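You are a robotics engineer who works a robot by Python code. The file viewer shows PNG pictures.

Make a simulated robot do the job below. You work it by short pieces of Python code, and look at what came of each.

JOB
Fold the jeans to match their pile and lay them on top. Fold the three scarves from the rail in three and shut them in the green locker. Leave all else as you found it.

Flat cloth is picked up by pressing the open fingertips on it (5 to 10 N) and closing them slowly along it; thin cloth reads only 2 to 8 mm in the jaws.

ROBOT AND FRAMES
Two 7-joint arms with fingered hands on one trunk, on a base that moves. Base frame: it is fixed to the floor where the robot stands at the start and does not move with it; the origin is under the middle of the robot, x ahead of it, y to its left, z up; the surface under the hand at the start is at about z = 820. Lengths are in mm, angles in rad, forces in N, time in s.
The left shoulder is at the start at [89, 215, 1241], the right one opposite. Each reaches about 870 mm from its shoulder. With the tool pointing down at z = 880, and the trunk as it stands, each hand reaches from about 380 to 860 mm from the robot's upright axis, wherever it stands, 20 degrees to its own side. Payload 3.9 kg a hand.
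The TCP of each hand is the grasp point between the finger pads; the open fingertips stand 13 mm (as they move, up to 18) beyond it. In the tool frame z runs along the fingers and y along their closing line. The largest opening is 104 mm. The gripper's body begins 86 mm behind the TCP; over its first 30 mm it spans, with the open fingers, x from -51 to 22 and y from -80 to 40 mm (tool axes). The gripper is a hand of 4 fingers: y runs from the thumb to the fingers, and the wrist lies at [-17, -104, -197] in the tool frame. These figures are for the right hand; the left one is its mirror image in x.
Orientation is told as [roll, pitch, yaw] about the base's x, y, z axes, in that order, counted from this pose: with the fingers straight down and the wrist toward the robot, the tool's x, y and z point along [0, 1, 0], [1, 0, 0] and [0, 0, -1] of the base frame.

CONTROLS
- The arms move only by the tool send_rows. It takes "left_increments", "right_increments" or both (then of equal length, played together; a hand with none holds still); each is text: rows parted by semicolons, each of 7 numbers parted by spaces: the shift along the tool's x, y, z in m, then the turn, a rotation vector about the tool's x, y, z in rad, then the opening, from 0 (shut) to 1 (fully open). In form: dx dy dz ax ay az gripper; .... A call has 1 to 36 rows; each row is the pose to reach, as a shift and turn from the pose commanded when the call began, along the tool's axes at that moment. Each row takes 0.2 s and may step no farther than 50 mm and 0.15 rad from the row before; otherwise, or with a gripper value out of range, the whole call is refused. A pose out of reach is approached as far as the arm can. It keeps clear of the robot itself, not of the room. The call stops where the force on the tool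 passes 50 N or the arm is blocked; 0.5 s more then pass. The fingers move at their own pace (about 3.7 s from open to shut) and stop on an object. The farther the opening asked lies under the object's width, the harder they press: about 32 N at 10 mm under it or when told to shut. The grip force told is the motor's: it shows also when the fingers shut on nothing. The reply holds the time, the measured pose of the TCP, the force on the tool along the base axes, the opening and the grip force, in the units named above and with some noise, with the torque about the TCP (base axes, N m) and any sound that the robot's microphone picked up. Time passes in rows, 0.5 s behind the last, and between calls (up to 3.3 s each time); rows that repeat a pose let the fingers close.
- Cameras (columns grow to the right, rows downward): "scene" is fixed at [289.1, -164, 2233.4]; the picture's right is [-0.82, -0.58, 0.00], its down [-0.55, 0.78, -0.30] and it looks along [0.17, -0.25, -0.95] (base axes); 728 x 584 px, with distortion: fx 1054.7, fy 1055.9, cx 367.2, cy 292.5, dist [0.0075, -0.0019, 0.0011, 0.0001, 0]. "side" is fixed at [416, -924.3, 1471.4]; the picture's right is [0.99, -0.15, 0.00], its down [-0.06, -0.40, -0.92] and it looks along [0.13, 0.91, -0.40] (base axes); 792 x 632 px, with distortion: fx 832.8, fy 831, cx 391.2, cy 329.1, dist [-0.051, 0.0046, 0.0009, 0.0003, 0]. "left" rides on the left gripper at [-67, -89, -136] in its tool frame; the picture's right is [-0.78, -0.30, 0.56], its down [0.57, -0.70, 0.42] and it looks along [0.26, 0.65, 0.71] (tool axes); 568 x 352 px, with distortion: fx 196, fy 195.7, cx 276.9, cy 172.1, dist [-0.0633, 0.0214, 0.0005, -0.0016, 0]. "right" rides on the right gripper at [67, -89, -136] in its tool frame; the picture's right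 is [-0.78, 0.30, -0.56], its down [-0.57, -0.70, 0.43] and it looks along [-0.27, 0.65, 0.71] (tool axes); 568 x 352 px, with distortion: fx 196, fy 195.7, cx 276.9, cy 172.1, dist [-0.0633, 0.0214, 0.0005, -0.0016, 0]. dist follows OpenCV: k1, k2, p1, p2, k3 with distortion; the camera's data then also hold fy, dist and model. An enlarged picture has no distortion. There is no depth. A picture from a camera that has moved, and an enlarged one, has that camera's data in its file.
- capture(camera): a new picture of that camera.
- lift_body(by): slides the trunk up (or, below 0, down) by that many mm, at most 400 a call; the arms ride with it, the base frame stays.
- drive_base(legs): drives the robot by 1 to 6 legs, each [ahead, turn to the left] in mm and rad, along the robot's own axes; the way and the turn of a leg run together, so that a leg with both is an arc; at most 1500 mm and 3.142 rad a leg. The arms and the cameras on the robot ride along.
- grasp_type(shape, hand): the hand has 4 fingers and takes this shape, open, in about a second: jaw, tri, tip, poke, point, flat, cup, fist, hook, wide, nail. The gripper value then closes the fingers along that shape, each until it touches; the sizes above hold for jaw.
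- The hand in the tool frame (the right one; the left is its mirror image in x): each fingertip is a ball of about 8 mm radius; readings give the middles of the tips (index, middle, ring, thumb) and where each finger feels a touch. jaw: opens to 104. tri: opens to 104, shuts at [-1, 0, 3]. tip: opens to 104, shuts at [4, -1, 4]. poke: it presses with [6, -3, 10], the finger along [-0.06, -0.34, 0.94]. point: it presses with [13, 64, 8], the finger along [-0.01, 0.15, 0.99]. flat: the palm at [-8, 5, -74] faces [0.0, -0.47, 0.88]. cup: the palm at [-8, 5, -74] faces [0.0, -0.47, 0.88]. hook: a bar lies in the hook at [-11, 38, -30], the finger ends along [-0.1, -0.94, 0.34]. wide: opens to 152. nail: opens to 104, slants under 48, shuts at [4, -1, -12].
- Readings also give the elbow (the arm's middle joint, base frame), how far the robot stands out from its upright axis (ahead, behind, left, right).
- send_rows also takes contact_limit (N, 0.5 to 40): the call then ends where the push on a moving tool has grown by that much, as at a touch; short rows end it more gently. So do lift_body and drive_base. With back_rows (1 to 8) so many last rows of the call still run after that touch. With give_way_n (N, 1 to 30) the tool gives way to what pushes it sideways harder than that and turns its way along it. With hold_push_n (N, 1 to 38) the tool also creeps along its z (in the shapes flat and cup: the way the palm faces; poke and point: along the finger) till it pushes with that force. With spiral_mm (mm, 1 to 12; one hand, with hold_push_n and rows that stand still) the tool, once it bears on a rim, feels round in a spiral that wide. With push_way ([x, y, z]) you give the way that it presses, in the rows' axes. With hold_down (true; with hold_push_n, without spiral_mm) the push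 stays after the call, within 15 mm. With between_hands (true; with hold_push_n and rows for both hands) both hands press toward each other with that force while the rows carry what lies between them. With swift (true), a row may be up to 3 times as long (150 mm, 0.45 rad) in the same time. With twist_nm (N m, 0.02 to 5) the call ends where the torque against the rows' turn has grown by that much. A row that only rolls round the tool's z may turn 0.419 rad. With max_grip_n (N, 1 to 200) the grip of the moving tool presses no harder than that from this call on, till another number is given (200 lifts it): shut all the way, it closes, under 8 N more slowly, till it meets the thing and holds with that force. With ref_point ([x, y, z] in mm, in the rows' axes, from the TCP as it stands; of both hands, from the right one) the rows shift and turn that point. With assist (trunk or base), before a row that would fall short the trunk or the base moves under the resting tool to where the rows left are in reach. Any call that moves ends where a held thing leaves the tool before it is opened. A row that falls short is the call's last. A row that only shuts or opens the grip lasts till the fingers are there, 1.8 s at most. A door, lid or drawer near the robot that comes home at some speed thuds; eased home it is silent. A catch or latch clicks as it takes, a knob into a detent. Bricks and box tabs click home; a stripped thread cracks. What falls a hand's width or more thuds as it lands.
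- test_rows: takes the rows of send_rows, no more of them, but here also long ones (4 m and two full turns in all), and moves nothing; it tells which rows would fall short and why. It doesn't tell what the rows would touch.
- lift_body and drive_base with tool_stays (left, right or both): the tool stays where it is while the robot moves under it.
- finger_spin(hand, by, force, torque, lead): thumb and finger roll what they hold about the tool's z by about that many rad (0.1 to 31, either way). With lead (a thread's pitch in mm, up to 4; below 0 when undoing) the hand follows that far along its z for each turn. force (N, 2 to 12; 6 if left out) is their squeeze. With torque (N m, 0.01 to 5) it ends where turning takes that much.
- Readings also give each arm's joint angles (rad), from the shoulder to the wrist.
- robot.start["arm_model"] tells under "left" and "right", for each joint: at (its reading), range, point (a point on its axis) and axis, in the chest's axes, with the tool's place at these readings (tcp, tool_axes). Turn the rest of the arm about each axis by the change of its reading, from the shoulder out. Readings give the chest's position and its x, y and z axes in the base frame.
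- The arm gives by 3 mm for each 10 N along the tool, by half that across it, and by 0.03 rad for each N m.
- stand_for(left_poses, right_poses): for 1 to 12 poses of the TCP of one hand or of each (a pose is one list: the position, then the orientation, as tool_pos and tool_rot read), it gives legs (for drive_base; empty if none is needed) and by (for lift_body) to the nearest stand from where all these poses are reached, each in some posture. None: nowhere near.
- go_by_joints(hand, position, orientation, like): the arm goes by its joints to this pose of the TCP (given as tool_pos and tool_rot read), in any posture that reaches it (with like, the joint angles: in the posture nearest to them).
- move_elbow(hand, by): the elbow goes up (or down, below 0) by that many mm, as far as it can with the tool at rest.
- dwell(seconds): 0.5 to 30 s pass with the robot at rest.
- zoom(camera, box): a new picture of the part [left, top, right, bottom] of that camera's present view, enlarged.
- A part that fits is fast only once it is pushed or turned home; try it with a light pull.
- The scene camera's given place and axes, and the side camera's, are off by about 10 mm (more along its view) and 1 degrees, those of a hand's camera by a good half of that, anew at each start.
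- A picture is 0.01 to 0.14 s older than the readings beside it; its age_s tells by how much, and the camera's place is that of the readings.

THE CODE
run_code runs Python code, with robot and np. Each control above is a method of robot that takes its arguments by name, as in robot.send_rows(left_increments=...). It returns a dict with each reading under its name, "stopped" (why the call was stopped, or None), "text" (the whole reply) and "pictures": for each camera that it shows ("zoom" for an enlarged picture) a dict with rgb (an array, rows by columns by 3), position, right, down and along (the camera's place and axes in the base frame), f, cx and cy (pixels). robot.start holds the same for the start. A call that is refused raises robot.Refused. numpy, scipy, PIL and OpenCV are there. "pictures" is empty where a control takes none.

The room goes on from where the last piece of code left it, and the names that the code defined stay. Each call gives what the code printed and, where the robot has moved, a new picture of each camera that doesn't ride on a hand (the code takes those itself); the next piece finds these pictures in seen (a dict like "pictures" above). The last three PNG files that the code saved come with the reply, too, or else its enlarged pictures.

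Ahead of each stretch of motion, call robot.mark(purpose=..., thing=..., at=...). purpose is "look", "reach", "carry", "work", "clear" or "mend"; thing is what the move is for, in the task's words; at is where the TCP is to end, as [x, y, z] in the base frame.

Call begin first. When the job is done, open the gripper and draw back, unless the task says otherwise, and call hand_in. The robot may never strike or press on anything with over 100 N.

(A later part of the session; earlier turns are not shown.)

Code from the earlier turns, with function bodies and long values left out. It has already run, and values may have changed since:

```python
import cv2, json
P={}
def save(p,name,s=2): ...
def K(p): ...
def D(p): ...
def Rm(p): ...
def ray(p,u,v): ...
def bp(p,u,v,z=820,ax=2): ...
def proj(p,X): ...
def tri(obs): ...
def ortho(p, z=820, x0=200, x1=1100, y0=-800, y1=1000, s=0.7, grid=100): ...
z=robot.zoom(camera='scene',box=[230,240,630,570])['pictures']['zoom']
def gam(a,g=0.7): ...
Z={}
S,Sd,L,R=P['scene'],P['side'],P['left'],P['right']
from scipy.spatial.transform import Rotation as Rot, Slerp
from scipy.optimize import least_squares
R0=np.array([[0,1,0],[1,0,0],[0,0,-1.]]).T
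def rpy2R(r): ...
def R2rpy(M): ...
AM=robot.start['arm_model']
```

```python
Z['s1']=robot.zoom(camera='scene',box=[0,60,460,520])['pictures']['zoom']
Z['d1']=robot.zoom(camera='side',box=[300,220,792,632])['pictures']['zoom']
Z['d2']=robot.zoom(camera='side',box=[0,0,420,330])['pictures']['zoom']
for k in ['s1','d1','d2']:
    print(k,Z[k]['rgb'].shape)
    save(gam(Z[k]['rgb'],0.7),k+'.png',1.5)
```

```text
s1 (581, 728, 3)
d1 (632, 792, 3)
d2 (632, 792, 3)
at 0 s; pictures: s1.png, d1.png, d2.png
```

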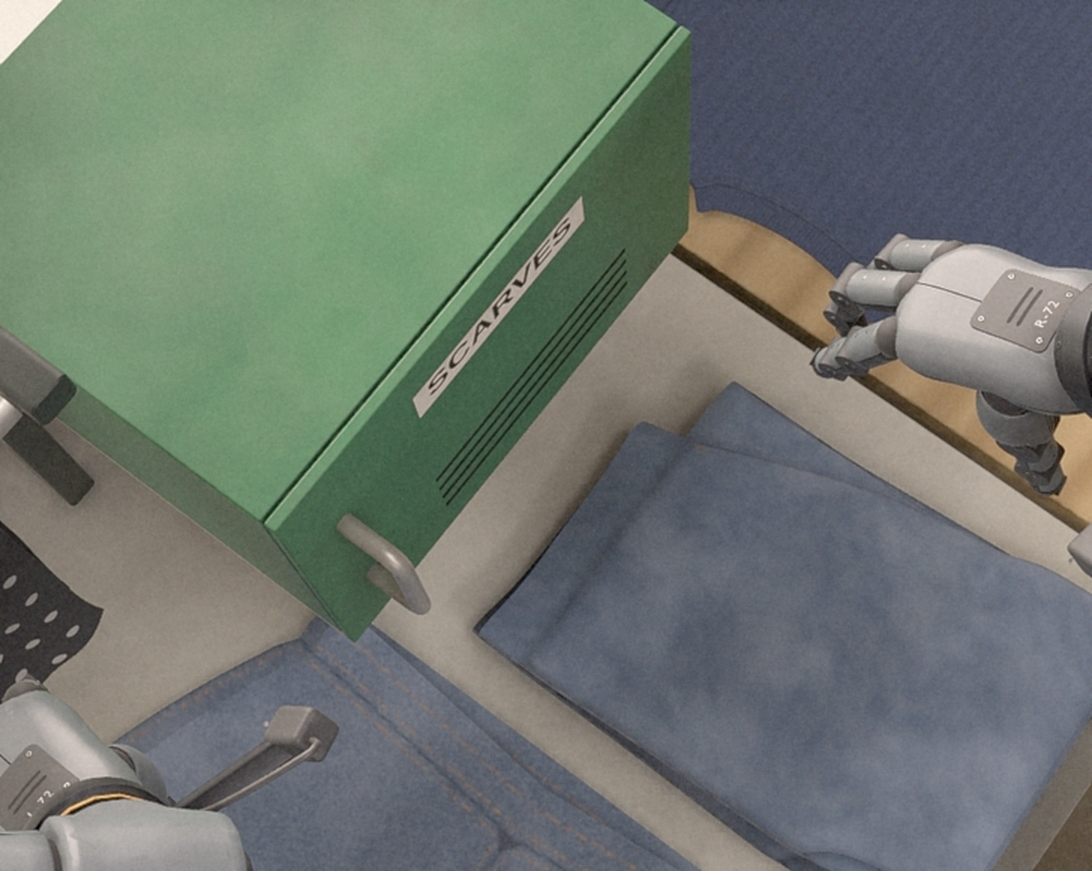

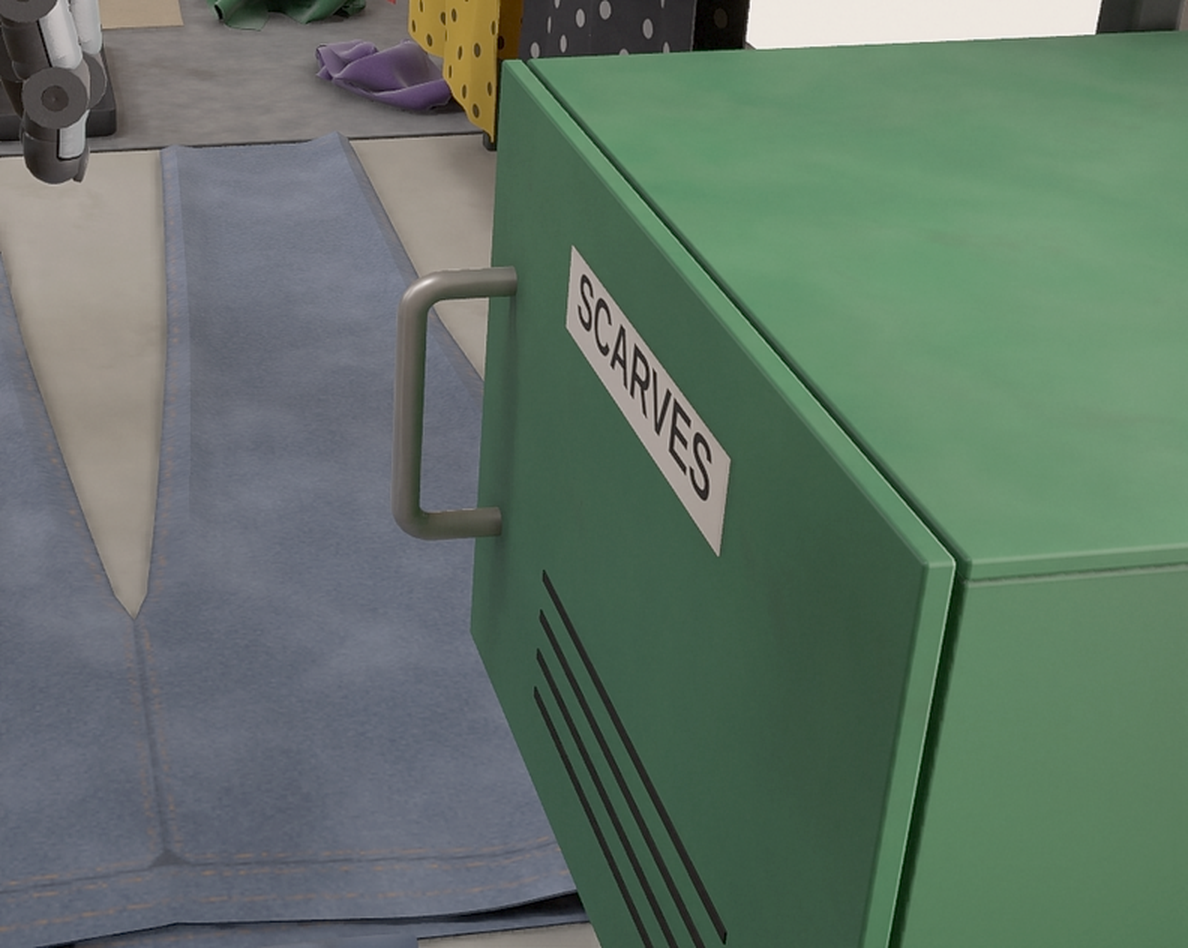

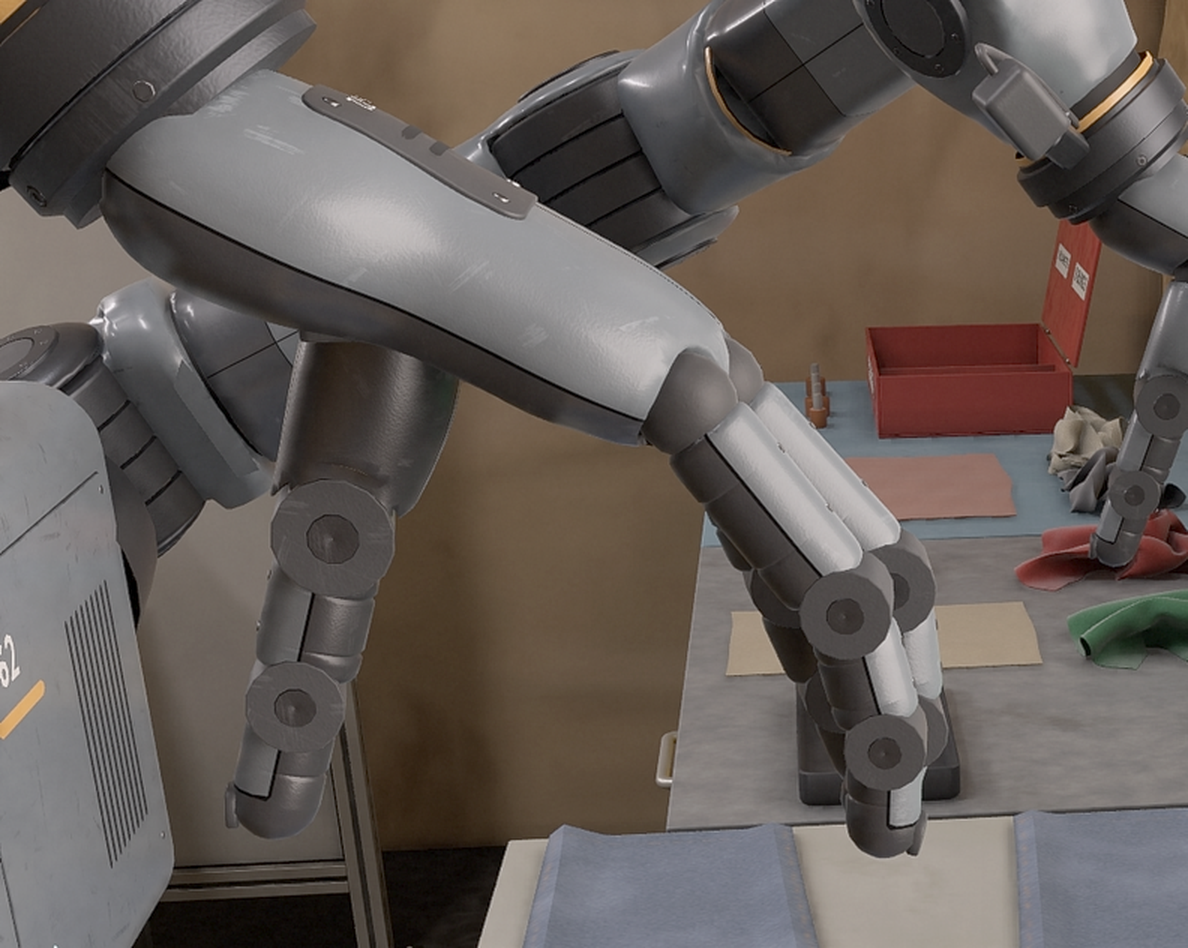

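```python
def px(U,V,s): return ((U+.5)/s-.5,(V+.5)/s-.5)
def tips(r,h):
    return np.array(r[h+'_tool_pos'])+np.array(r[h+'_fingertips'])@rpy2R(r[h+'_tool_rot']).T
def corr(p,c):
    q=dict(p); M=Rm(p); U,_,Vt=np.linalg.svd(M); M=U@Vt
    q['position']=np.array(p['position'],float)+M.T@c[:3]
    M2=Rot.from_rotvec(c[3:]).as_matrix().T@M
    q['right'],q['down'],q['along']=M2; return q
O=lambda k,cam,U,V,s:(cam,Z[k],*px(U,V,s))
s1=lambda U,V:O('s1','scene',U,V,1.5); d1=lambda U,V:O('d1','side',U,V,1.5); d2=lambda U,V:O('d2','side',U,V,1.5)
rb=lambda U,V:O('rb','right',U,V,2); lb=lambda U,V:O('lb','left',U,V,2); lh=lambda U,V:O('lh','left',U,V,2); rl=lambda U,V:O('rail','side',U,V,1.5); hm=lambda U,V:O('hem','side',U,V,1.5)
PT={'doorTL':[s1(277,531),d1(503,62),rb(488,108),lb(957,308)],
'doorBL':[s1(354,641),d1(471,633),rb(411,424),lb(957,635)],
'doorTR':[s1(691,35),d1(927,566)],'doorBR':[s1(688,229),rb(751,661)],
'lTL':[s1(413,401),d1(573,246),rb(627,299)],'lBL':[s1(420,418),d1(566,326),rb(608,336)],
'lTR':[s1(581,197),d1(730,460),rb(818,457)],'lBR':[s1(583,219),d1(719,556),rb(795,483)],
'vTL':[s1(436,481),d1(545,572),rb(551,433)],'vTR':[s1(625,250),d1(725,939),rb(747,580)],
'seam':[('scene',S,267,505),d1(168,858),rb(228,591),('left',L,457,287)],
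'crotch':[d1(134,618),('left',L,364,323.5),('right',R,30,128)],
'pileA':[s1(478,630),rb(431,563),lb(1083,681)],
'black':[s1(103,610),lb(689,518),rb(427,215)],
'post1':[s1(76,505),lb(728,492)],'post2':[s1(94,484),lb(746,483)],
'lockBack':[rb(700,41),lb(558,75)],
'redA':[rl(326,681),lh(645,348)],'redB':[rl(236,587),lh(210,531)],'yelB':[rl(347,722),lh(722,306)],
'hemfar':[hm(918,368),lh(692,473)],
'hTop':[s1(346,526),d1(514,281),rb(505,275),lb(1060,412)],
'hBot':[d1(499,521),rb(466,391),lb(1034,555)],
}
tr=tips(robot.start,'right');tl=tips(robot.start,'left')
KN=[(tr[3],d2(278,797)),(tr[3],s1(1047,478)),(tr[2],d2(884,822)),(tr[0],s1(826,364)),(tl[3],d2(1114,547))]
cams=['scene','side','left','right']
def BA(PT,KN,extra=None):
    names=list(PT); X0=np.array([tri([o[1:] for o in PT[n]])[0] for n in names])
    sig={'scene':[8,8,14,.015,.015,.015],'side':[8,8,14,.015,.015,.015],'left':[5,5,5,.01,.01,.01],'right':[5,5,5,.01,.01,.01]}
    def f(v):
        C={c:v[6*i:6*i+6] for i,c in enumerate(cams)};X=v[24:].reshape(-1,3);r=[]
        for c in cams:r+=list(C[c]/sig[c])
        for n,x in zip(names,X):
            for c,p,u,w in PT[n]:
                r+=list((proj(corr(p,C[c]),x)[0]-[u,w])/1.2)
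        for x,(c,p,u,w) in KN:
            q=corr(p,C[c]);dist=np.linalg.norm(x-q['position'])
            r+=list((proj(q,x)[0]-[u,w])/p['f']*dist/3.)
        if extra: r+=extra(dict(zip(names,X)))
        return np.array(r)
    s=least_squares(f,np.r_[np.zeros(24),X0.ravel()],loss='soft_l1',x_scale='jac')
    return {c:s.x[6*i:6*i+6] for i,c in enumerate(cams)},dict(zip(names,s.x[24:].reshape(-1,3))),s
def ex(X):
    return [(X['doorTL'][2]-X['doorTR'][2])/1,(X['doorBL'][2]-X['doorBR'][2])/1,*(X['doorTL'][:2]-X['doorBL'][:2]),*(X['doorTR'][:2]-X['doorBR'][:2]),(X['crotch'][2]-X['seam'][2])/3,(X['post1'][2]-820)/6,(X['crotch'][2]-826)/6]
CC,X,s=BA(PT,KN,ex)
np.set_printoptions(suppress=True,precision=3,linewidth=150)
print(CC,s.cost,len(s.fun))
for n in X: print(n,X[n].round(0),[ (proj(corr(p,CC[c]),X[n])[0]-[u,w]).round(1).tolist() for c,p,u,w in PT[n]])
for x,(c,p,u,w) in KN: print((proj(corr(p,CC[c]),x)[0]-[u,w]).round(1))
```

```text
{'scene': array([-10.025,   7.838,  -3.064,   0.003,   0.005,  -0.005]), 'side': array([-1.4  ,  0.461, -4.475, -0.002, -0.003,  0.002]), 'left': array([-0.216,  2.145, 10.415, -0.019, -0.001,  0.004]), 'right': array([2.889, 0.849, 1.546, 0.003, 0.007, 0.015])} 52.42859005491387 171
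doorTL [ 619. -247. 1242.] [[-0.4, 0.4], [1.2, -0.3], [-0.0, 0.4], [0.4, 0.5]]
doorBL [ 619. -247.  973.] [[2.5, -0.0], [1.1, -0.3], [-0.3, -0.0], [-0.1, 1.4]]
doorTR [ 614. -604. 1242.] [[-0.9, -1.1], [-0.4, -0.1]]
doorBR [ 614. -603.  973.] [[0.2, -0.1], [0.1, 0.4]]
lTL [ 616. -350. 1208.] [[-0.1, 0.2], [-0.1, 0.1], [0.5, -0.1]]
lBL [ 616. -350. 1177.] [[0.4, 0.8], [0.3, -0.1], [0.4, -0.1]]
lTR [ 614. -499. 1208.] [[-0.1, 0.4], [0.1, -0.1], [0.4, 0.4]]
lBR [ 614. -500. 1178.] [[0.9, 0.2], [0.5, -0.3], [-1.4, 0.3]]
vTL [ 617. -345. 1070.] [[0.4, -0.2], [0.1, 0.1], [-0.6, -0.9]]
vTR [ 614. -534. 1068.] [[0.2, 0.1], [0.0, 0.0], [-0.1, -0.3]]
seam [ 483. -207.  827.] [[0.0, -0.1], [-0.3, 0.2], [0.4, -0.7], [-0.3, 0.4]]
crotch [486.  -3. 826.] [[0.0, -0.2], [0.2, -0.7], [-0.4, 0.5]]
pileA [ 590. -311.  842.] [[-2.1, 0.3], [0.6, 0.5], [0.8, 0.3]]
black [ 730. -167. 1064.] [[0.3, -0.0], [-0.6, -0.2], [-0.1, 0.2]]
post1 [ 889. -218.  821.] [[-0.1, -0.1], [0.1, 0.3]]
post2 [ 893. -239.  812.] [[0.1, -0.1], [-0.2, 0.1]]
lockBack [ 908. -252. 1240.] [[0.3, -0.3], [0.2, 0.2]]
redA [ 740.  458. 1055.] [[-0.4, 0.2], [-0.3, -0.5]]
redB [1431. 4160.  134.] [[0.8, -0.3], [0.7, 41.8]]
yelB [ 735.  389. 1054.] [[-0.4, 0.2], [-0.3, -0.6]]
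hemfar [763. 790. 826.] [[-0.4, 0.1], [-0.2, -0.6]]
hTop [ 617. -280. 1162.] [[-1.1, -1.6], [-0.7, 0.2], [-0.3, -0.1], [0.1, 0.1]]
hBot [ 617. -281. 1053.] [[-1.5, 0.4], [0.2, -0.4], [-0.5, -2.2]]
[-2.   5.3]
[-0.5  0.9]
[2.3 4.4]
[-0.5  1.5]
[ 2.9 -4.5]
at 0 s; pictures: none, as the robot has not moved
```

```python
PT.pop('redB')
CC,X,s=BA(PT,KN,ex)
print(CC,s.cost)
for n in X: print(n,X[n].round(0))
def cp(o): return corr(o[1],CC[o[0]])
def B(o,z=824,ax=2): return bp(cp(o),o[2],o[3],z,ax).round(0)
def T(*os): return tri([(cp(o),o[2],o[3]) for o in os])
print('rail near end top of scarf edge',T(rl(838,343),lb(398,77)))
print('handle top bend',T(s1(400,562),d1(417,296),rb(464,301)),'bottom bend',T(s1(418,602),d1(412,523),rb(435,410)))
print('arm bracket',T(rl(866,392),s1(70,378)))
for nm,o in dict(rail_blackR=rl(812,385),blackL=rl(560,258),yelR=rl(527,238),yelL=rl(378,165),redR=rl(357,156),redL=rl(250,105),yelBotR=rl(472,884),redBotR=rl(326,681),redBotL=rl(236,587),yelBotL=rl(347,722)).items():
    print(nm,B(o,730,0),B(o,740,0))
print('black back corner',B(rb(443,181),765,0),B(rb(443,181),-167,1))
print('red back corner',B(lh(594,303),458,1))
for nm,o in dict(tableFL=hm(85,422),nearOut=hm(133,417),nearIn=hm(412,405),farIn=hm(668,394),farOut=hm(936,380),nearHip=('side',Sd,126,503),nearKnee=hm(68,695),nearW=('side',Sd,168,630),nearWs=('scene',S,425,566),farW=rb(457,488),farHip=rb(267,274),tableFR=('scene',S,631,384),tableR=('scene',S,352,194),tableF=('scene',S,507,583)).items(): print(nm,B(o,822))
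for nm,o in dict(A=('scene',S,252,391),Bq=s1(640,423),C=s1(735,382),Dq=('scene',S,601,389),E=('scene',S,499,538),F=('scene',S,478,552)).items(): print('pile',nm,B(o,845))
print(T(s1(735,382),('right',Z['pile'],*px(603,211,1.5))),T(s1(640,423),('right',Z['pile'],*px(575,164,1.5))),T(('scene',S,499,538),('right',Z['pile'],*px(180,453,1.5))),T(('scene',S,478,552),('right',Z['pile'],*px(171,404,1.5))))
```

```text
{'scene': array([-9.861,  7.6  , -2.847,  0.003,  0.005, -0.005]), 'side': array([-1.336,  0.354, -4.179, -0.002, -0.004,  0.002]), 'left': array([-0.349,  2.635, 10.01 , -0.018, -0.001,  0.005]), 'right': array([2.975, 1.111, 1.554, 0.003, 0.007, 0.015])} 17.5064314177453
doorTL [ 619. -247. 1242.]
doorBL [ 619. -247.  973.]
doorTR [ 614. -604. 1242.]
doorBR [ 614. -603.  973.]
lTL [ 616. -350. 1208.]
lBL [ 616. -350. 1177.]
lTR [ 614. -499. 1208.]
lBR [ 614. -500. 1178.]
vTL [ 617. -345. 1070.]
vTR [ 613. -534. 1068.]
seam [ 483. -207.  827.]
crotch [486.  -2. 826.]
pileA [ 590. -311.  842.]
black [ 730. -167. 1064.]
post1 [ 889. -218.  821.]
post2 [ 892. -238.  813.]
lockBack [ 907. -252. 1240.]
redA [ 740.  459. 1054.]
yelB [ 735.  390. 1053.]
hemfar [764. 791. 825.]
hTop [ 617. -280. 1162.]
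hBot [ 616. -281. 1053.]
rail near end top of scarf edge (array([ 736.2, -172.7, 1337.1]), [0.3, 0.3])
handle top bend (array([ 579. , -280.2, 1159.9]), [1.0, 1.1, 1.6]) bottom bend (array([ 581.8, -279.7, 1055.8]), [1.4, 1.6, 1.2])
arm bracket (array([ 715.8, -239.9, 1335.9]), [0.7, 0.7])
rail_blackR [ 730. -172. 1325.] [ 740. -148. 1320.]
blackL [ 730.   69. 1327.] [ 740.  100. 1322.]
yelR [ 730.  111. 1328.] [ 740.  144. 1324.]
yelL [ 730.  346. 1329.] [ 740.  386. 1324.]
redR [ 730.  387. 1328.] [ 740.  429. 1324.]
redL [ 730.  641. 1329.] [ 740.  691. 1324.]
yelBotR [ 730.  136. 1060.] [ 740.  169. 1047.]
redBotR [ 730.  416. 1068.] [ 740.  459. 1055.]
redBotL [ 730.  656. 1055.] [ 740.  706. 1042.]
yelBotL [ 730.  368. 1060.] [ 740.  409. 1047.]
black back corner [ 765. -155. 1074.] [ 742. -167. 1092.]
red back corner [ 763.  458. 1086.]
tableFL [194. 784. 822.]
nearOut [225. 788. 822.]
nearIn [412. 782. 822.]
farIn [586. 776. 822.]
farOut [773. 775. 822.]
nearHip [196.  18. 822.]
nearKnee [221. 377. 822.]
nearW [ 273. -225.  822.]
nearWs [ 270. -264.  822.]
farW [ 691. -273.  822.]
farHip [780.   6. 822.]
tableFR [ 177. -627.  822.]
tableR [ 652. -632.  822.]
tableF [ 172. -309.  822.]
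pile A [ 588. -315.  845.]
pile Bq [ 586. -503.  845.]
pile C [ 547. -570.  845.]
pile Dq [ 208. -590.  845.]
pile E [ 212. -347.  845.]
pile F [ 225. -316.  845.]
(array([ 544.1, -564.2,  863.1]), [0.1, 0.1]) (array([ 580.5, -497. ,  867.2]), [0.9, 0.9]) (array([ 207.5, -346.2,  863.7]), [6.4, 6.4]) (array([ 223.9, -316.4,  846.7]), [1.0, 1.0])
at 0 s; pictures: none, as the robot has not moved
```

```python
def FK(h,q):
    m=AM[h];Rr=np.eye(3);t=np.zeros(3);pts=[];axs=[]
    for i in range(7):
        a=np.array(m['axis'][i]);a=a/np.linalg.norm(a);p=np.array(m['point'][i])
        pts.append(Rr@p+t);axs.append(Rr@a)
        Ri=Rot.from_rotvec(a*(q[i]-m['at'][i])).as_matrix()
        t=Rr@(p-Ri@p)+t;Rr=Rr@Ri
    return Rr@np.array(m['tcp'])+t,Rr@np.array(m['tool_axes']).T,np.array(pts),np.array(axs)
def Rz(a): return Rot.from_euler('z',a).as_matrix()
def IK(h,pos,Rt,stand,q0,it=80,marg=0.08):
    # stand=(x,y,heading,chest z)
    Rb=Rz(stand[2]);p=Rb.T@(np.array(pos,float)-[stand[0],stand[1],stand[3]]);Rt=Rb.T@Rt
    rg=np.array(AM[h]['range']);lo,hi=rg[:,0]+marg,rg[:,1]-marg;q=np.clip(np.array(q0,float),lo,hi);mid=(lo+hi)/2;half=(hi-lo)/2
    for k in range(it):
        x,Rr,pts,axs=FK(h,q);e=np.r_[(p-x)/300,Rot.from_matrix(Rt@Rr.T).as_rotvec()]
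        J=np.vstack([np.cross(axs,x-pts).T/300,axs.T]);n=np.linalg.norm(e)
        if n<2e-3 and k>8:break
        Jp=J.T@np.linalg.inv(J@J.T+2e-3*np.eye(6));u=(q-mid)/half
        dq=Jp@e+(np.eye(7)-np.linalg.pinv(J)@J)@(-0.3*u**3)
        dq*=min(1,0.3/max(1e-9,np.abs(dq).max()));q=np.clip(q+dq,lo,hi)
    x,Rr,pts,axs=FK(h,q)
    return q,np.linalg.norm(p-x),np.linalg.norm(Rot.from_matrix(Rt@Rr.T).as_rotvec()),pts@Rb.T+[stand[0],stand[1],stand[3]]
rng=np.random.default_rng(0)
def IKall(h,pos,Rt,stand,n=12):
    rg=np.array(AM[h]['range']);out=[]
    for i in range(n):
        q,e,er,pts=IK(h,pos,Rt,stand,rg[:,0]+(rg[:,1]-rg[:,0])*(0.1+0.8*rng.random(7)),it=120)
        if e<3 and er<0.02 and all(np.abs(q-o[0]).max()>0.5 for o in out): out.append((q,pts))
    return out
for h,ps in [('left',[([750,730,835],[0,0,0]),([255,730,840],[0,0,0])]),('right',[([705,-175,835],[0,0,-.35]),([270,-175,840],[0,0,.1])])]:
  for p,r in ps:
    print(h,p)
    for q,pts in IKall(h,p,rpy2R(r),(-20,290,0,1214)): print('  ',q.round(2),pts[3].round(0))
print(robot.stand_for(left_poses=[[750,730,835,0,0,0],[500,730,1020,0,0,0],[255,730,840,0,0,0]],right_poses=[[705,-175,835,0,0,-.35],[485,-175,1000,0,0,-.1],[270,-175,840,0,0,.1]]))
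for z in (100,250,400): print(B(('right',R,15,335),z))
```

```text
left [750, 730, 835]
left [255, 730, 840]
   [-0.61  0.03  0.83  2.15 -2.19  1.33  2.31] [-108.  531.  967.]
   [ 2.56  1.51  2.48  2.37  2.33  0.6  -0.46] [ 128.  750. 1387.]
   [ 1.66  0.5   2.49  2.14 -0.88 -1.46 -2.51] [ 351.  579. 1259.]
   [-0.68  0.08  0.52  2.43  0.72 -1.28 -0.44] [-124.  536.  977.]
   [ 1.13 -0.19  2.06  2.27 -0.3  -1.85 -1.85] [ 304.  439. 1071.]
right [705, -175, 835]
   [ 0.71  0.73 -0.5   0.9   0.62 -0.87  0.53] [ 259.  -88. 1072.]
   [1.37 0.18 2.26 0.97 2.14 0.64 2.13] [ 350.   60. 1152.]
   [ 1.09  1.02 -1.56  0.99  1.16 -0.54  0.94] [ 278. -123. 1169.]
   [ 0.72  0.47  0.03  0.81  0.25 -0.95  0.26] [ 274.  -36. 1048.]
   [ 0.84  0.27  0.55  0.72 -0.15 -0.94  0.02] [ 298.   12. 1056.]
right [270, -175, 840]
   [ 0.61  2.19 -1.61  2.08 -2.38 -0.14 -2.26] [  25. -188. 1349.]
   [-0.53  0.15  0.86  2.02 -2.13  1.37  2.23] [-90.  12. 963.]
   [ 2.63  1.55  2.41  2.28  2.09  0.49 -0.34] [ 114. -174. 1384.]
   [-0.25  2.28 -0.89  2.36  2.15  0.41 -0.35] [  86. -170. 1377.]
{'stopped': None, 'text': 'legs: [[0.0, 0.785], [318.2, 0.0], [0.0, -0.785]]\nby: 0.0', 'legs': [[0.0, 0.785], [318.2, 0.0], [0.0, -0.785]], 'by': 0.0, 'pictures': {}}
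[  39. -189.  100.]
[  66. -214.  250.]
[  94. -239.  400.]
at 0 s; pictures: scene, side
```

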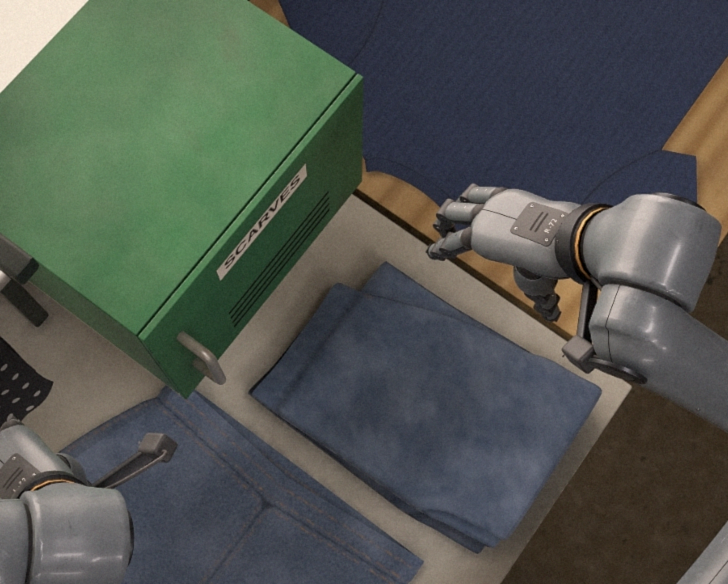

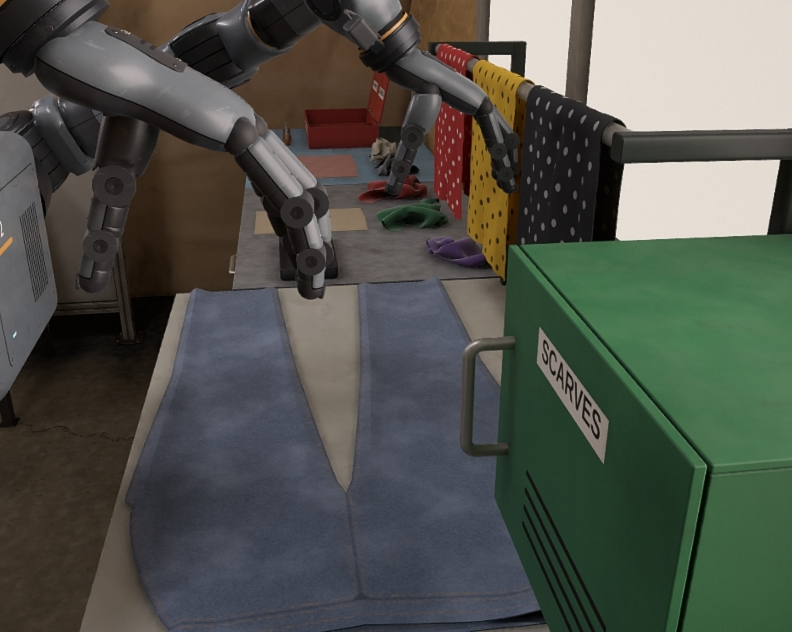

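```python
for y in (-100,-130,-160): print(B(('side',Sd,60,300),y,1),B(('side',Sd,33,145),y,1),B(('side',Sd,3,393),y,1))
QN=np.array([0.5,0.7,-0.3,1.3,0.5,-0.9,0.4])
def track(h,path,stand,q0=QN,verbose=True):
    q=q0;out=[]
    for p,Rt in path:
        q,e,er,pts=IK(h,p,Rt if np.shape(Rt)==(3,3) else rpy2R(Rt),stand,q);out.append((q,e,er,pts))
        if verbose:print('  ',h,np.round(p),'err %.0f %.2f'%(e,er),q.round(2),'elb',pts[3].round(0),'wr',pts[5].round(0))
    return out
for st in [(-20,320,0,1130),(-40,330,0,1100),(0,320,0,1160)]:
    print(st)
    track('left',[([755,730,835],[0,0,0]),([500,730,1020],[0,0,0]),([350,730,940],[0,0,0]),([245,730,845],[0,0.2,0])],st)
    track('right',[([710,-175,835],[0,0,-.35]),([485,-175,990],[0,0,-.2]),([350,-175,940],[0,0,-.1]),([260,-175,845],[0,0.2,0])],st)
```

```text
[ 190. -100. 1158.] [ 190. -100. 1318.] [ 115. -100. 1056.]
[ 199. -130. 1170.] [ 198. -130. 1323.] [ 126. -130. 1071.]
[ 207. -160. 1181.] [ 206. -160. 1329.] [ 136. -160. 1086.]
(-20, 320, 0, 1130)
   left [755 730 835] err 0 0.00 [ 0.97  0.67 -0.47  0.73  0.88 -0.96  0.03] elb [ 308.  669. 1039.] wr [ 651.  747. 1032.]
   left [ 500  730 1020] err 0 0.00 [ 0.03  1.35  0.28  2.13  1.22 -1.38  0.5 ] elb [  83.  827. 1075.] wr [ 396.  747. 1217.]
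   left [350 730 940] err 55 0.14 [-0.57  0.83  0.67  2.43  1.04 -1.44  0.3 ] elb [-72. 760. 976.] wr [ 251.  791. 1115.]
   left [245 730 845] err 93 0.25 [-0.79  0.44  0.56  2.43  0.84 -1.53  0.  ] elb [-149.  658.  944.] wr [167. 801. 999.]
   right [ 710 -175  835] err 0 0.00 [ 0.77  0.78 -0.34  0.94  0.64 -1.04  0.4 ] elb [ 267.  -69. 1012.] wr [ 606. -155. 1032.]
   right [ 485 -175  990] err 0 0.00 [-0.13  1.26  0.4   2.03  1.1  -1.37  0.48] elb [  55. -182. 1050.] wr [ 379. -171. 1187.]
   right [ 350 -175  940] err 0 0.00 [-0.55  0.84  0.77  2.36  1.1  -1.42  0.18] elb [ -66. -125.  979.] wr [ 244. -181. 1137.]
   right [ 260 -175  845] err 0 0.00 [-0.7   0.62  0.71  2.38  1.05 -1.48 -0.1 ] elb [-119.  -72.  958.] wr [ 197. -192. 1058.]
(-40, 330, 0, 1100)
   left [755 730 835] err 0 0.00 [ 1.13  0.62 -0.53  0.53  0.93 -0.95 -0.03] elb [ 312.  652. 1044.] wr [ 651.  747. 1032.]
   left [ 500  730 1020] err 0 0.00 [ 0.23  1.37  0.16  2.06  1.25 -1.44  0.52] elb [  94.  834. 1057.] wr [ 396.  747. 1217.]
   left [350 730 940] err 43 0.11 [-0.53  0.99  0.7   2.43  1.13 -1.43  0.41] elb [-66. 800. 977.] wr [ 253.  783. 1125.]
   left [245 730 845] err 100 0.27 [-0.76  0.58  0.6   2.43  0.93 -1.56  0.15] elb [-155.  706.  928.] wr [ 171.  816. 1001.]
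   right [ 710 -175  835] err 0 0.00 [ 0.93  0.77 -0.38  0.76  0.69 -1.03  0.32] elb [ 273.  -45. 1013.] wr [ 606. -155. 1032.]
   right [ 485 -175  990] err 0 0.00 [ 0.01  1.33  0.34  1.93  1.15 -1.4   0.46] elb [  59. -176. 1040.] wr [ 379. -171. 1187.]
   right [ 350 -175  940] err 0 0.00 [-0.49  0.96  0.8   2.29  1.17 -1.45  0.22] elb [ -63. -137.  970.] wr [ 244. -181. 1137.]
   right [ 260 -175  845] err 0 0.00 [-0.66  0.74  0.76  2.34  1.13 -1.51 -0.04] elb [-121.  -91.  944.] wr [ 197. -192. 1058.]
(0, 320, 0, 1160)
   left [755 730 835] err 0 0.00 [ 0.84  0.7  -0.45  0.88  0.84 -0.94  0.08] elb [ 305.  685. 1042.] wr [ 651.  747. 1032.]
   left [ 500  730 1020] err 0 0.00 [-0.13  1.3   0.35  2.2   1.17 -1.34  0.5 ] elb [  76.  825. 1089.] wr [ 396.  747. 1217.]
   left [350 730 940] err 73 0.19 [-0.62  0.66  0.62  2.43  0.94 -1.43  0.19] elb [-75. 723. 980.] wr [ 247.  798. 1100.]
   left [245 730 845] err 91 0.23 [-0.84  0.31  0.5   2.43  0.75 -1.48 -0.12] elb [-143.  621.  969.] wr [163. 789. 998.]
   right [ 710 -175  835] err 0 0.00 [ 0.66  0.78 -0.32  1.03  0.62 -1.01  0.43] elb [ 264.  -78. 1021.] wr [ 606. -155. 1032.]
   right [ 485 -175  990] err 0 0.00 [-0.24  1.19  0.44  2.1   1.04 -1.33  0.47] elb [  50. -176. 1063.] wr [ 379. -171. 1187.]
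   right [ 350 -175  940] err 0 0.00 [-0.59  0.73  0.75  2.4   1.04 -1.39  0.11] elb [ -66. -100.  991.] wr [ 244. -181. 1137.]
   right [ 260 -175  845] err 0 0.00 [-0.73  0.52  0.68  2.38  0.98 -1.45 -0.19] elb [-112.  -44.  975.] wr [ 197. -192. 1058.]
at 0 s; pictures: none, as the robot has not moved
```

```python
LAST=[robot.start]
def show(r,hs=('left','right')):
    LAST[0]=r
    print('t',r.get('t'),'stopped:',r.get('stopped'),'base',r.get('robot x, y, heading'),'chest',r.get('chest position'))
    for h in hs:
        print(' ',h,r[h+'_tool_pos'],r[h+'_tool_rot'],'F',r[h+'_ft_force'],'T',r[h+'_wrist_torque'],'gap',r[h+'_finger_gap'],'gf',r[h+'_grasp_force'],'q',np.round(r[h+'_joint angles'],2),'elb',r[h+'_elbow'])
    known=set(robot.start.keys())
    for k in r:
        if k not in known: print('  +',k,r[k])
    return r
robot.mark(purpose='reach',thing='jeans',at=[755,730,835])
r=show(robot.drive_base(legs=[[-330,0]]))
print(r['text'])
b=r['robot x, y, heading']
pl=np.array([b[0],b[1],0])+Rz(b[2])@np.array([450,380,1130.])
q,e,er,pts=IK('left',pl,rpy2R([0,0,b[2]]),(b[0],b[1],b[2],r['chest position'][2]),QN);print(q,e,pts[3])
```

```text
t 2.0 stopped: None base [-331.9, -1.2, 0.005] chest [-336.2, -1.1, 1214.2]
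  left [262.5, -98.0, 1266.6] [0.0, -0.012, 0.004] F [-0.2, 0.1, 0.0] T [-0.03, -0.02, -0.02] gap 103.7 gf 0.1 q [ 1.95  0.52 -1.15  1.08 -1.83  1.56 -2.18] elb [18.2, 215.0, 1364.9]
  right [37.7, -474.7, 1312.9] [-0.005, 0.0, 0.012] F [-0.1, -0.2, 0.3] T [0.01, 0.02, 0.02] gap 103.7 gf 0.0 q [-0.67  1.56  1.5   1.96  1.8  -1.71  0.3 ] elb [-308.0, -508.0, 1257.0]
t: 2.0
left_tool_pos: [262.5, -98.0, 1266.6]
left_tool_rot: [0.0, -0.012, 0.004]
left_ft_force: [-0.2, 0.1, 0.0]
left_wrist_torque: [-0.03, -0.02, -0.02]
left_finger_gap: 103.7
left_grasp_force: 0.1
left_shape: jaw
left_fingertips: [[-12.1, 59.5, 3.0], [11.6, 59.1, 4.6], [34.9, 60.2, -0.3], [-0.4, -60.4, 0.7]]
left_joint angles: [1.951, 0.52, -1.15, 1.075, -1.826, 1.564, -2.183]
left_elbow: [18.2, 215.0, 1364.9]
right_tool_pos: [37.7, -474.7, 1312.9]
right_tool_rot: [-0.005, 0.0, 0.012]
right_ft_force: [-0.1, -0.2, 0.3]
right_wrist_torque: [0.01, 0.02, 0.02]
right_finger_gap: 103.7
right_grasp_force: 0.0
right_shape: jaw
right_fingertips: [[12.2, 59.0, 2.8], [-11.3, 60.4, 3.5], [-35.1, 60.1, -0.7], [-0.3, -60.7, 1.1]]
right_joint angles: [-0.67, 1.564, 1.496, 1.965, 1.803, -1.71, 0.298]
right_elbow: [-308.0, -508.0, 1257.0]
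trunk travel left (down, up): [-667.0, 273.0]
robot x, y, heading: [-331.9, -1.2, 0.005]
stands out: [670.0, 240.0, 290.0, 580.0]
chest position: [-336.2, -1.1, 1214.2]
chest axes: [[1.0, 0.0046, 0.0033], [-0.0046, 1.0, 0.0002], [-0.0033, -0.0002, 1.0]]
[-0.159  1.258  0.578  2.375  1.272 -1.544  0.569] 0.2505796882099013 [-267.434  503.037 1139.111]
at 2 s; pictures: scene, side
```

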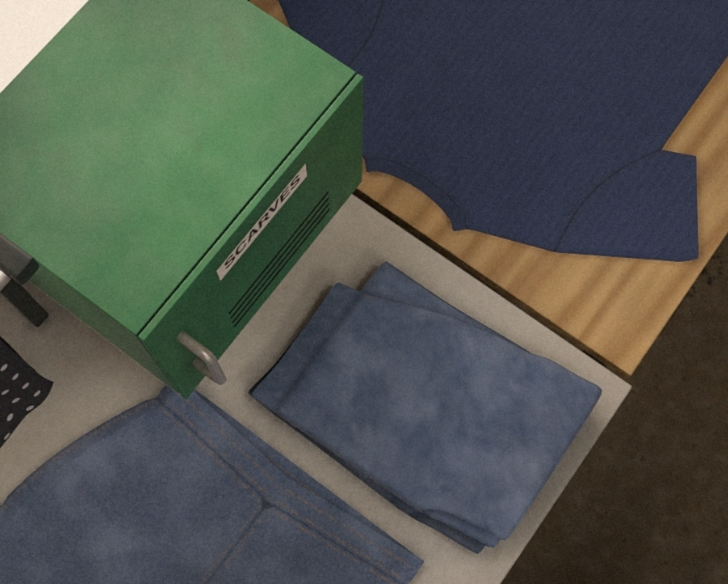

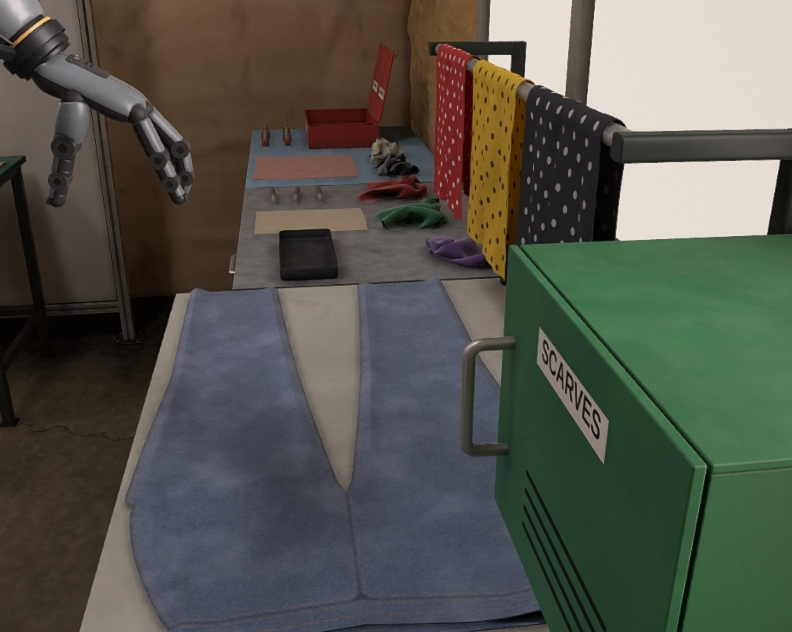

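```python
pl=np.array([b[0],b[1],0])+Rz(b[2])@np.array([500,380,1090.])
q,e,er,pts=IK('left',pl,rpy2R([0,0,b[2]]),(b[0],b[1],b[2],1214),QN);print(q,e)
r=show(robot.go_by_joints(hand='left',position=pl.round(1).tolist(),orientation=[0,0,b[2]],like=q.round(3).tolist()))
def legs_to(x,y,th,r=None,back=False):
    b=(r or LAST[0])['robot x, y, heading'];dx,dy=x-b[0],y-b[1];d=float(np.hypot(dx,dy));a=float(np.arctan2(dy,dx))
    if back: a=a+np.pi; d=-d
    w=lambda t:float((t+np.pi)%(2*np.pi)-np.pi)
    return [[0,w(a-b[2])],[d,0],[0,w(th-a)]]
print(legs_to(-30,325,0))
```

```text
[-0.021  1.274  0.295  2.254  1.143 -1.425  0.569] 0.17084641012205792
t 6.8 stopped: None base [-331.6, -1.2, 0.005] chest [-332.0, -0.8, 1213.9]
  left [166.4, 381.4, 1089.8] [0.0, 0.004, 0.002] F [0.0, -0.2, 0.0] T [0.04, -0.01, 0.02] gap 103.7 gf 0.0 q [-0.01  1.26  0.29  2.25  1.14 -1.44  0.56] elb [-237.9, 501.1, 1134.1]
  right [42.2, -474.4, 1311.7] [-0.005, 0.006, 0.012] F [-0.4, -0.2, 0.3] T [0.03, -0.03, 0.01] gap 103.7 gf 0.1 q [-0.67  1.57  1.5   1.96  1.8  -1.71  0.3 ] elb [-308.0, -508.0, 1257.0]
[[0, 0.8195625806174935], [444.262309902607, 0], [0, -0.8245625806174934]]
at 7 s; pictures: scene, side
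```

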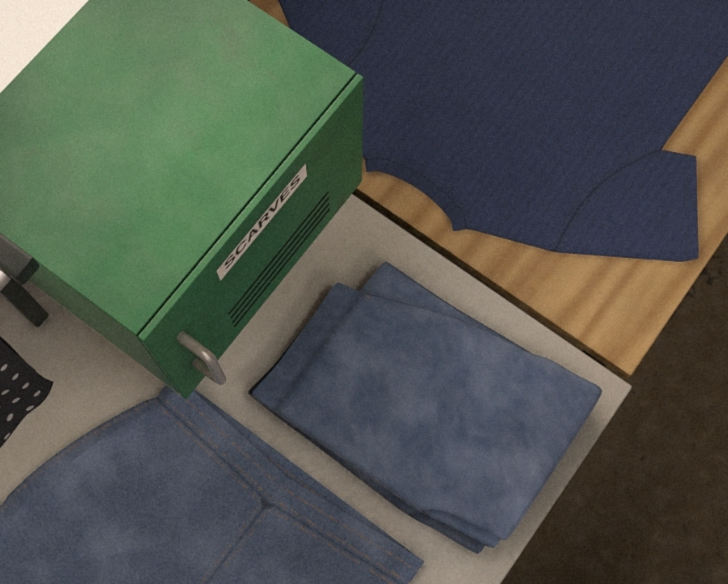

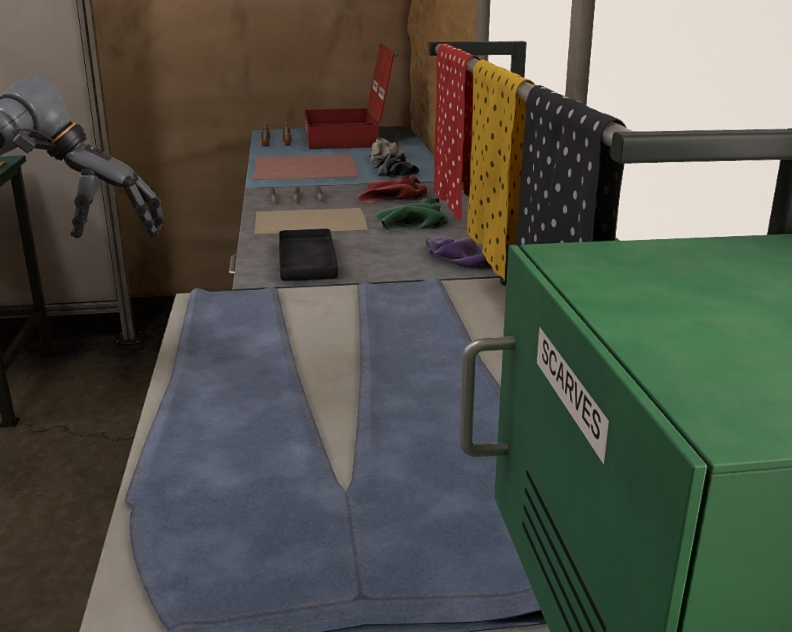

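```python
def cap(c): 
    p=robot.capture(camera=c)['pictures'][c]; return corr(p,CC[c])
def zm(c,box): return corr(robot.zoom(camera=c,box=box)['pictures']['zoom'],CC[c])
L1=cap('left');R1=cap('right')
save(gam(L1['rgb'],.6),'l.png');save(gam(R1['rgb'],.6),'r.png')
```

```text
at 7 s; pictures: l.png, r.png
```

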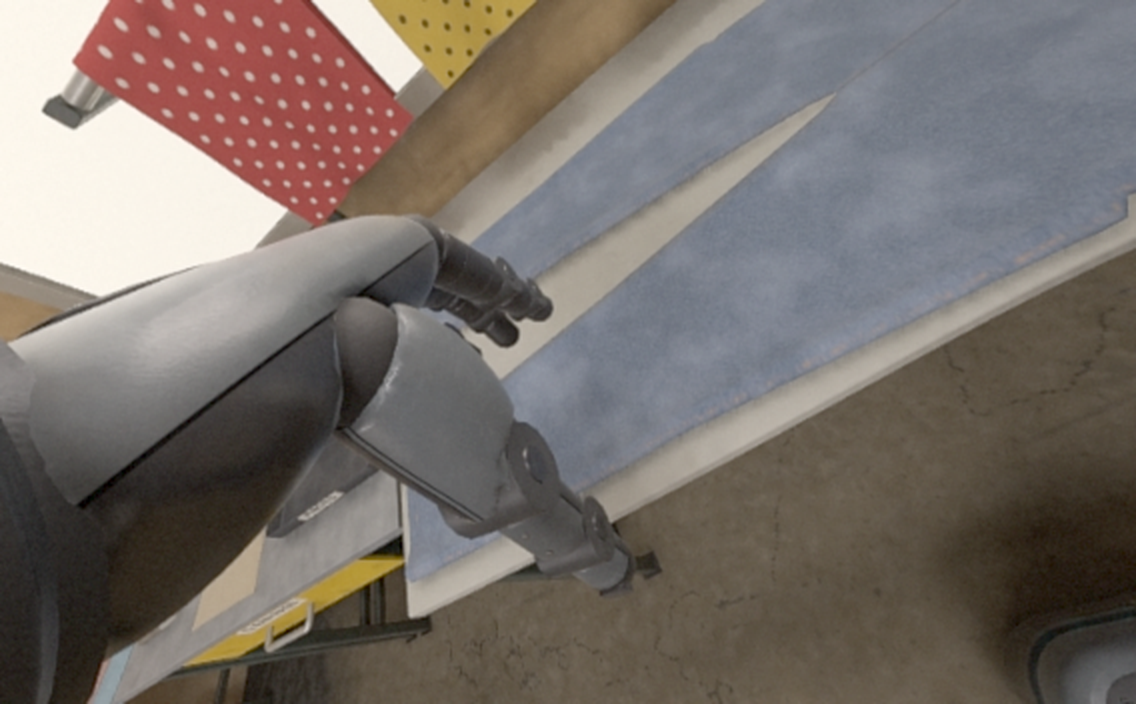

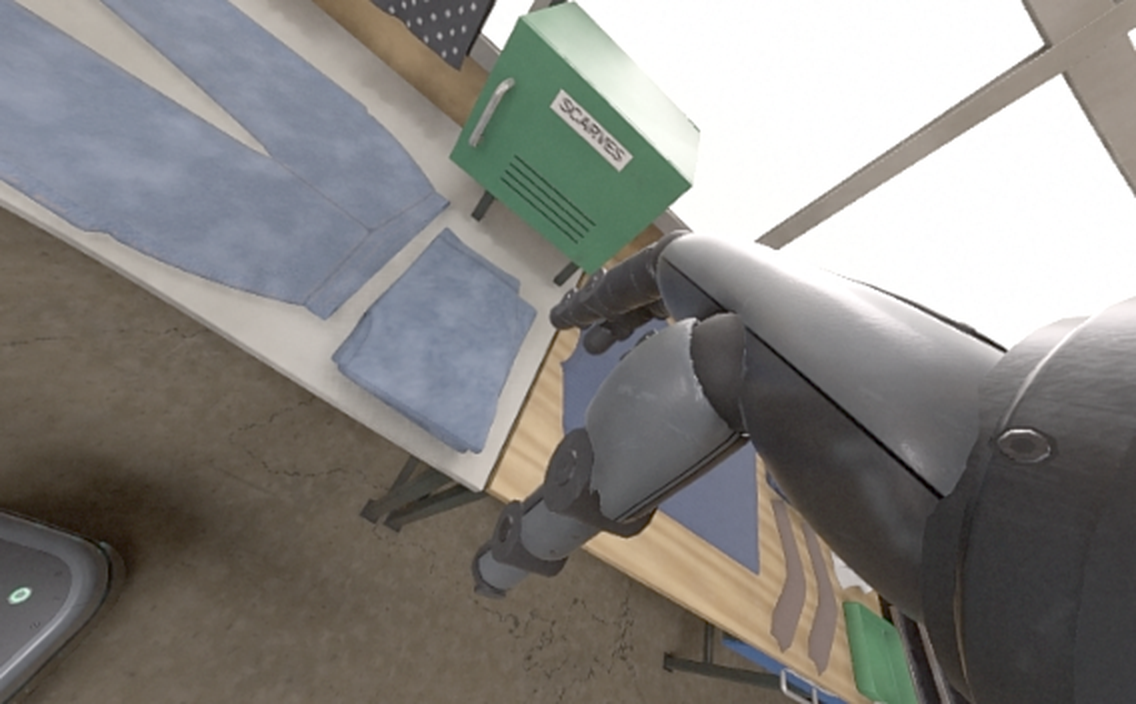

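```python
print('base corner',bp(R1,55,278,200).round(0),bp(L1,517,330,200).round(0),'leg',bp(R1,184,258,0).round(0),bp(L1,328,284,0).round(0))
r=show(robot.drive_base(legs=legs_to(-30,325,0)))
print(r['stands out'])
L2=cap('left');R2=cap('right')
save(gam(L2['rgb'],.7),'l.png');save(gam(R2['rgb'],.7),'r.png')
```

```text
base corner [-113. -159.  200.] [-116.  185.  200.] leg [ 199. -593.    0.] [230. 760.   0.]
t 14.1 stopped: None base [-24.5, 320.8, 0.004] chest [-26.3, 323.9, 1213.8]
  left [473.1, 705.0, 1089.9] [0.002, 0.004, 0.0] F [-0.1, -0.2, 0.1] T [0.04, -0.01, 0.01] gap 103.7 gf 0.1 q [-0.01  1.26  0.29  2.25  1.14 -1.44  0.56] elb [69.0, 826.0, 1135.1]
  right [347.0, -150.6, 1311.6] [-0.005, 0.006, 0.01] F [0.1, 0.0, 0.3] T [-0.01, 0.04, 0.0] gap 103.7 gf 0.0 q [-0.67  1.56  1.49  1.96  1.8  -1.71  0.3 ] elb [-1.9, -183.9, 1257.0]
[580.0, 240.0, 580.0, 580.0]
at 14 s; pictures: scene, side, l.png, r.png
```

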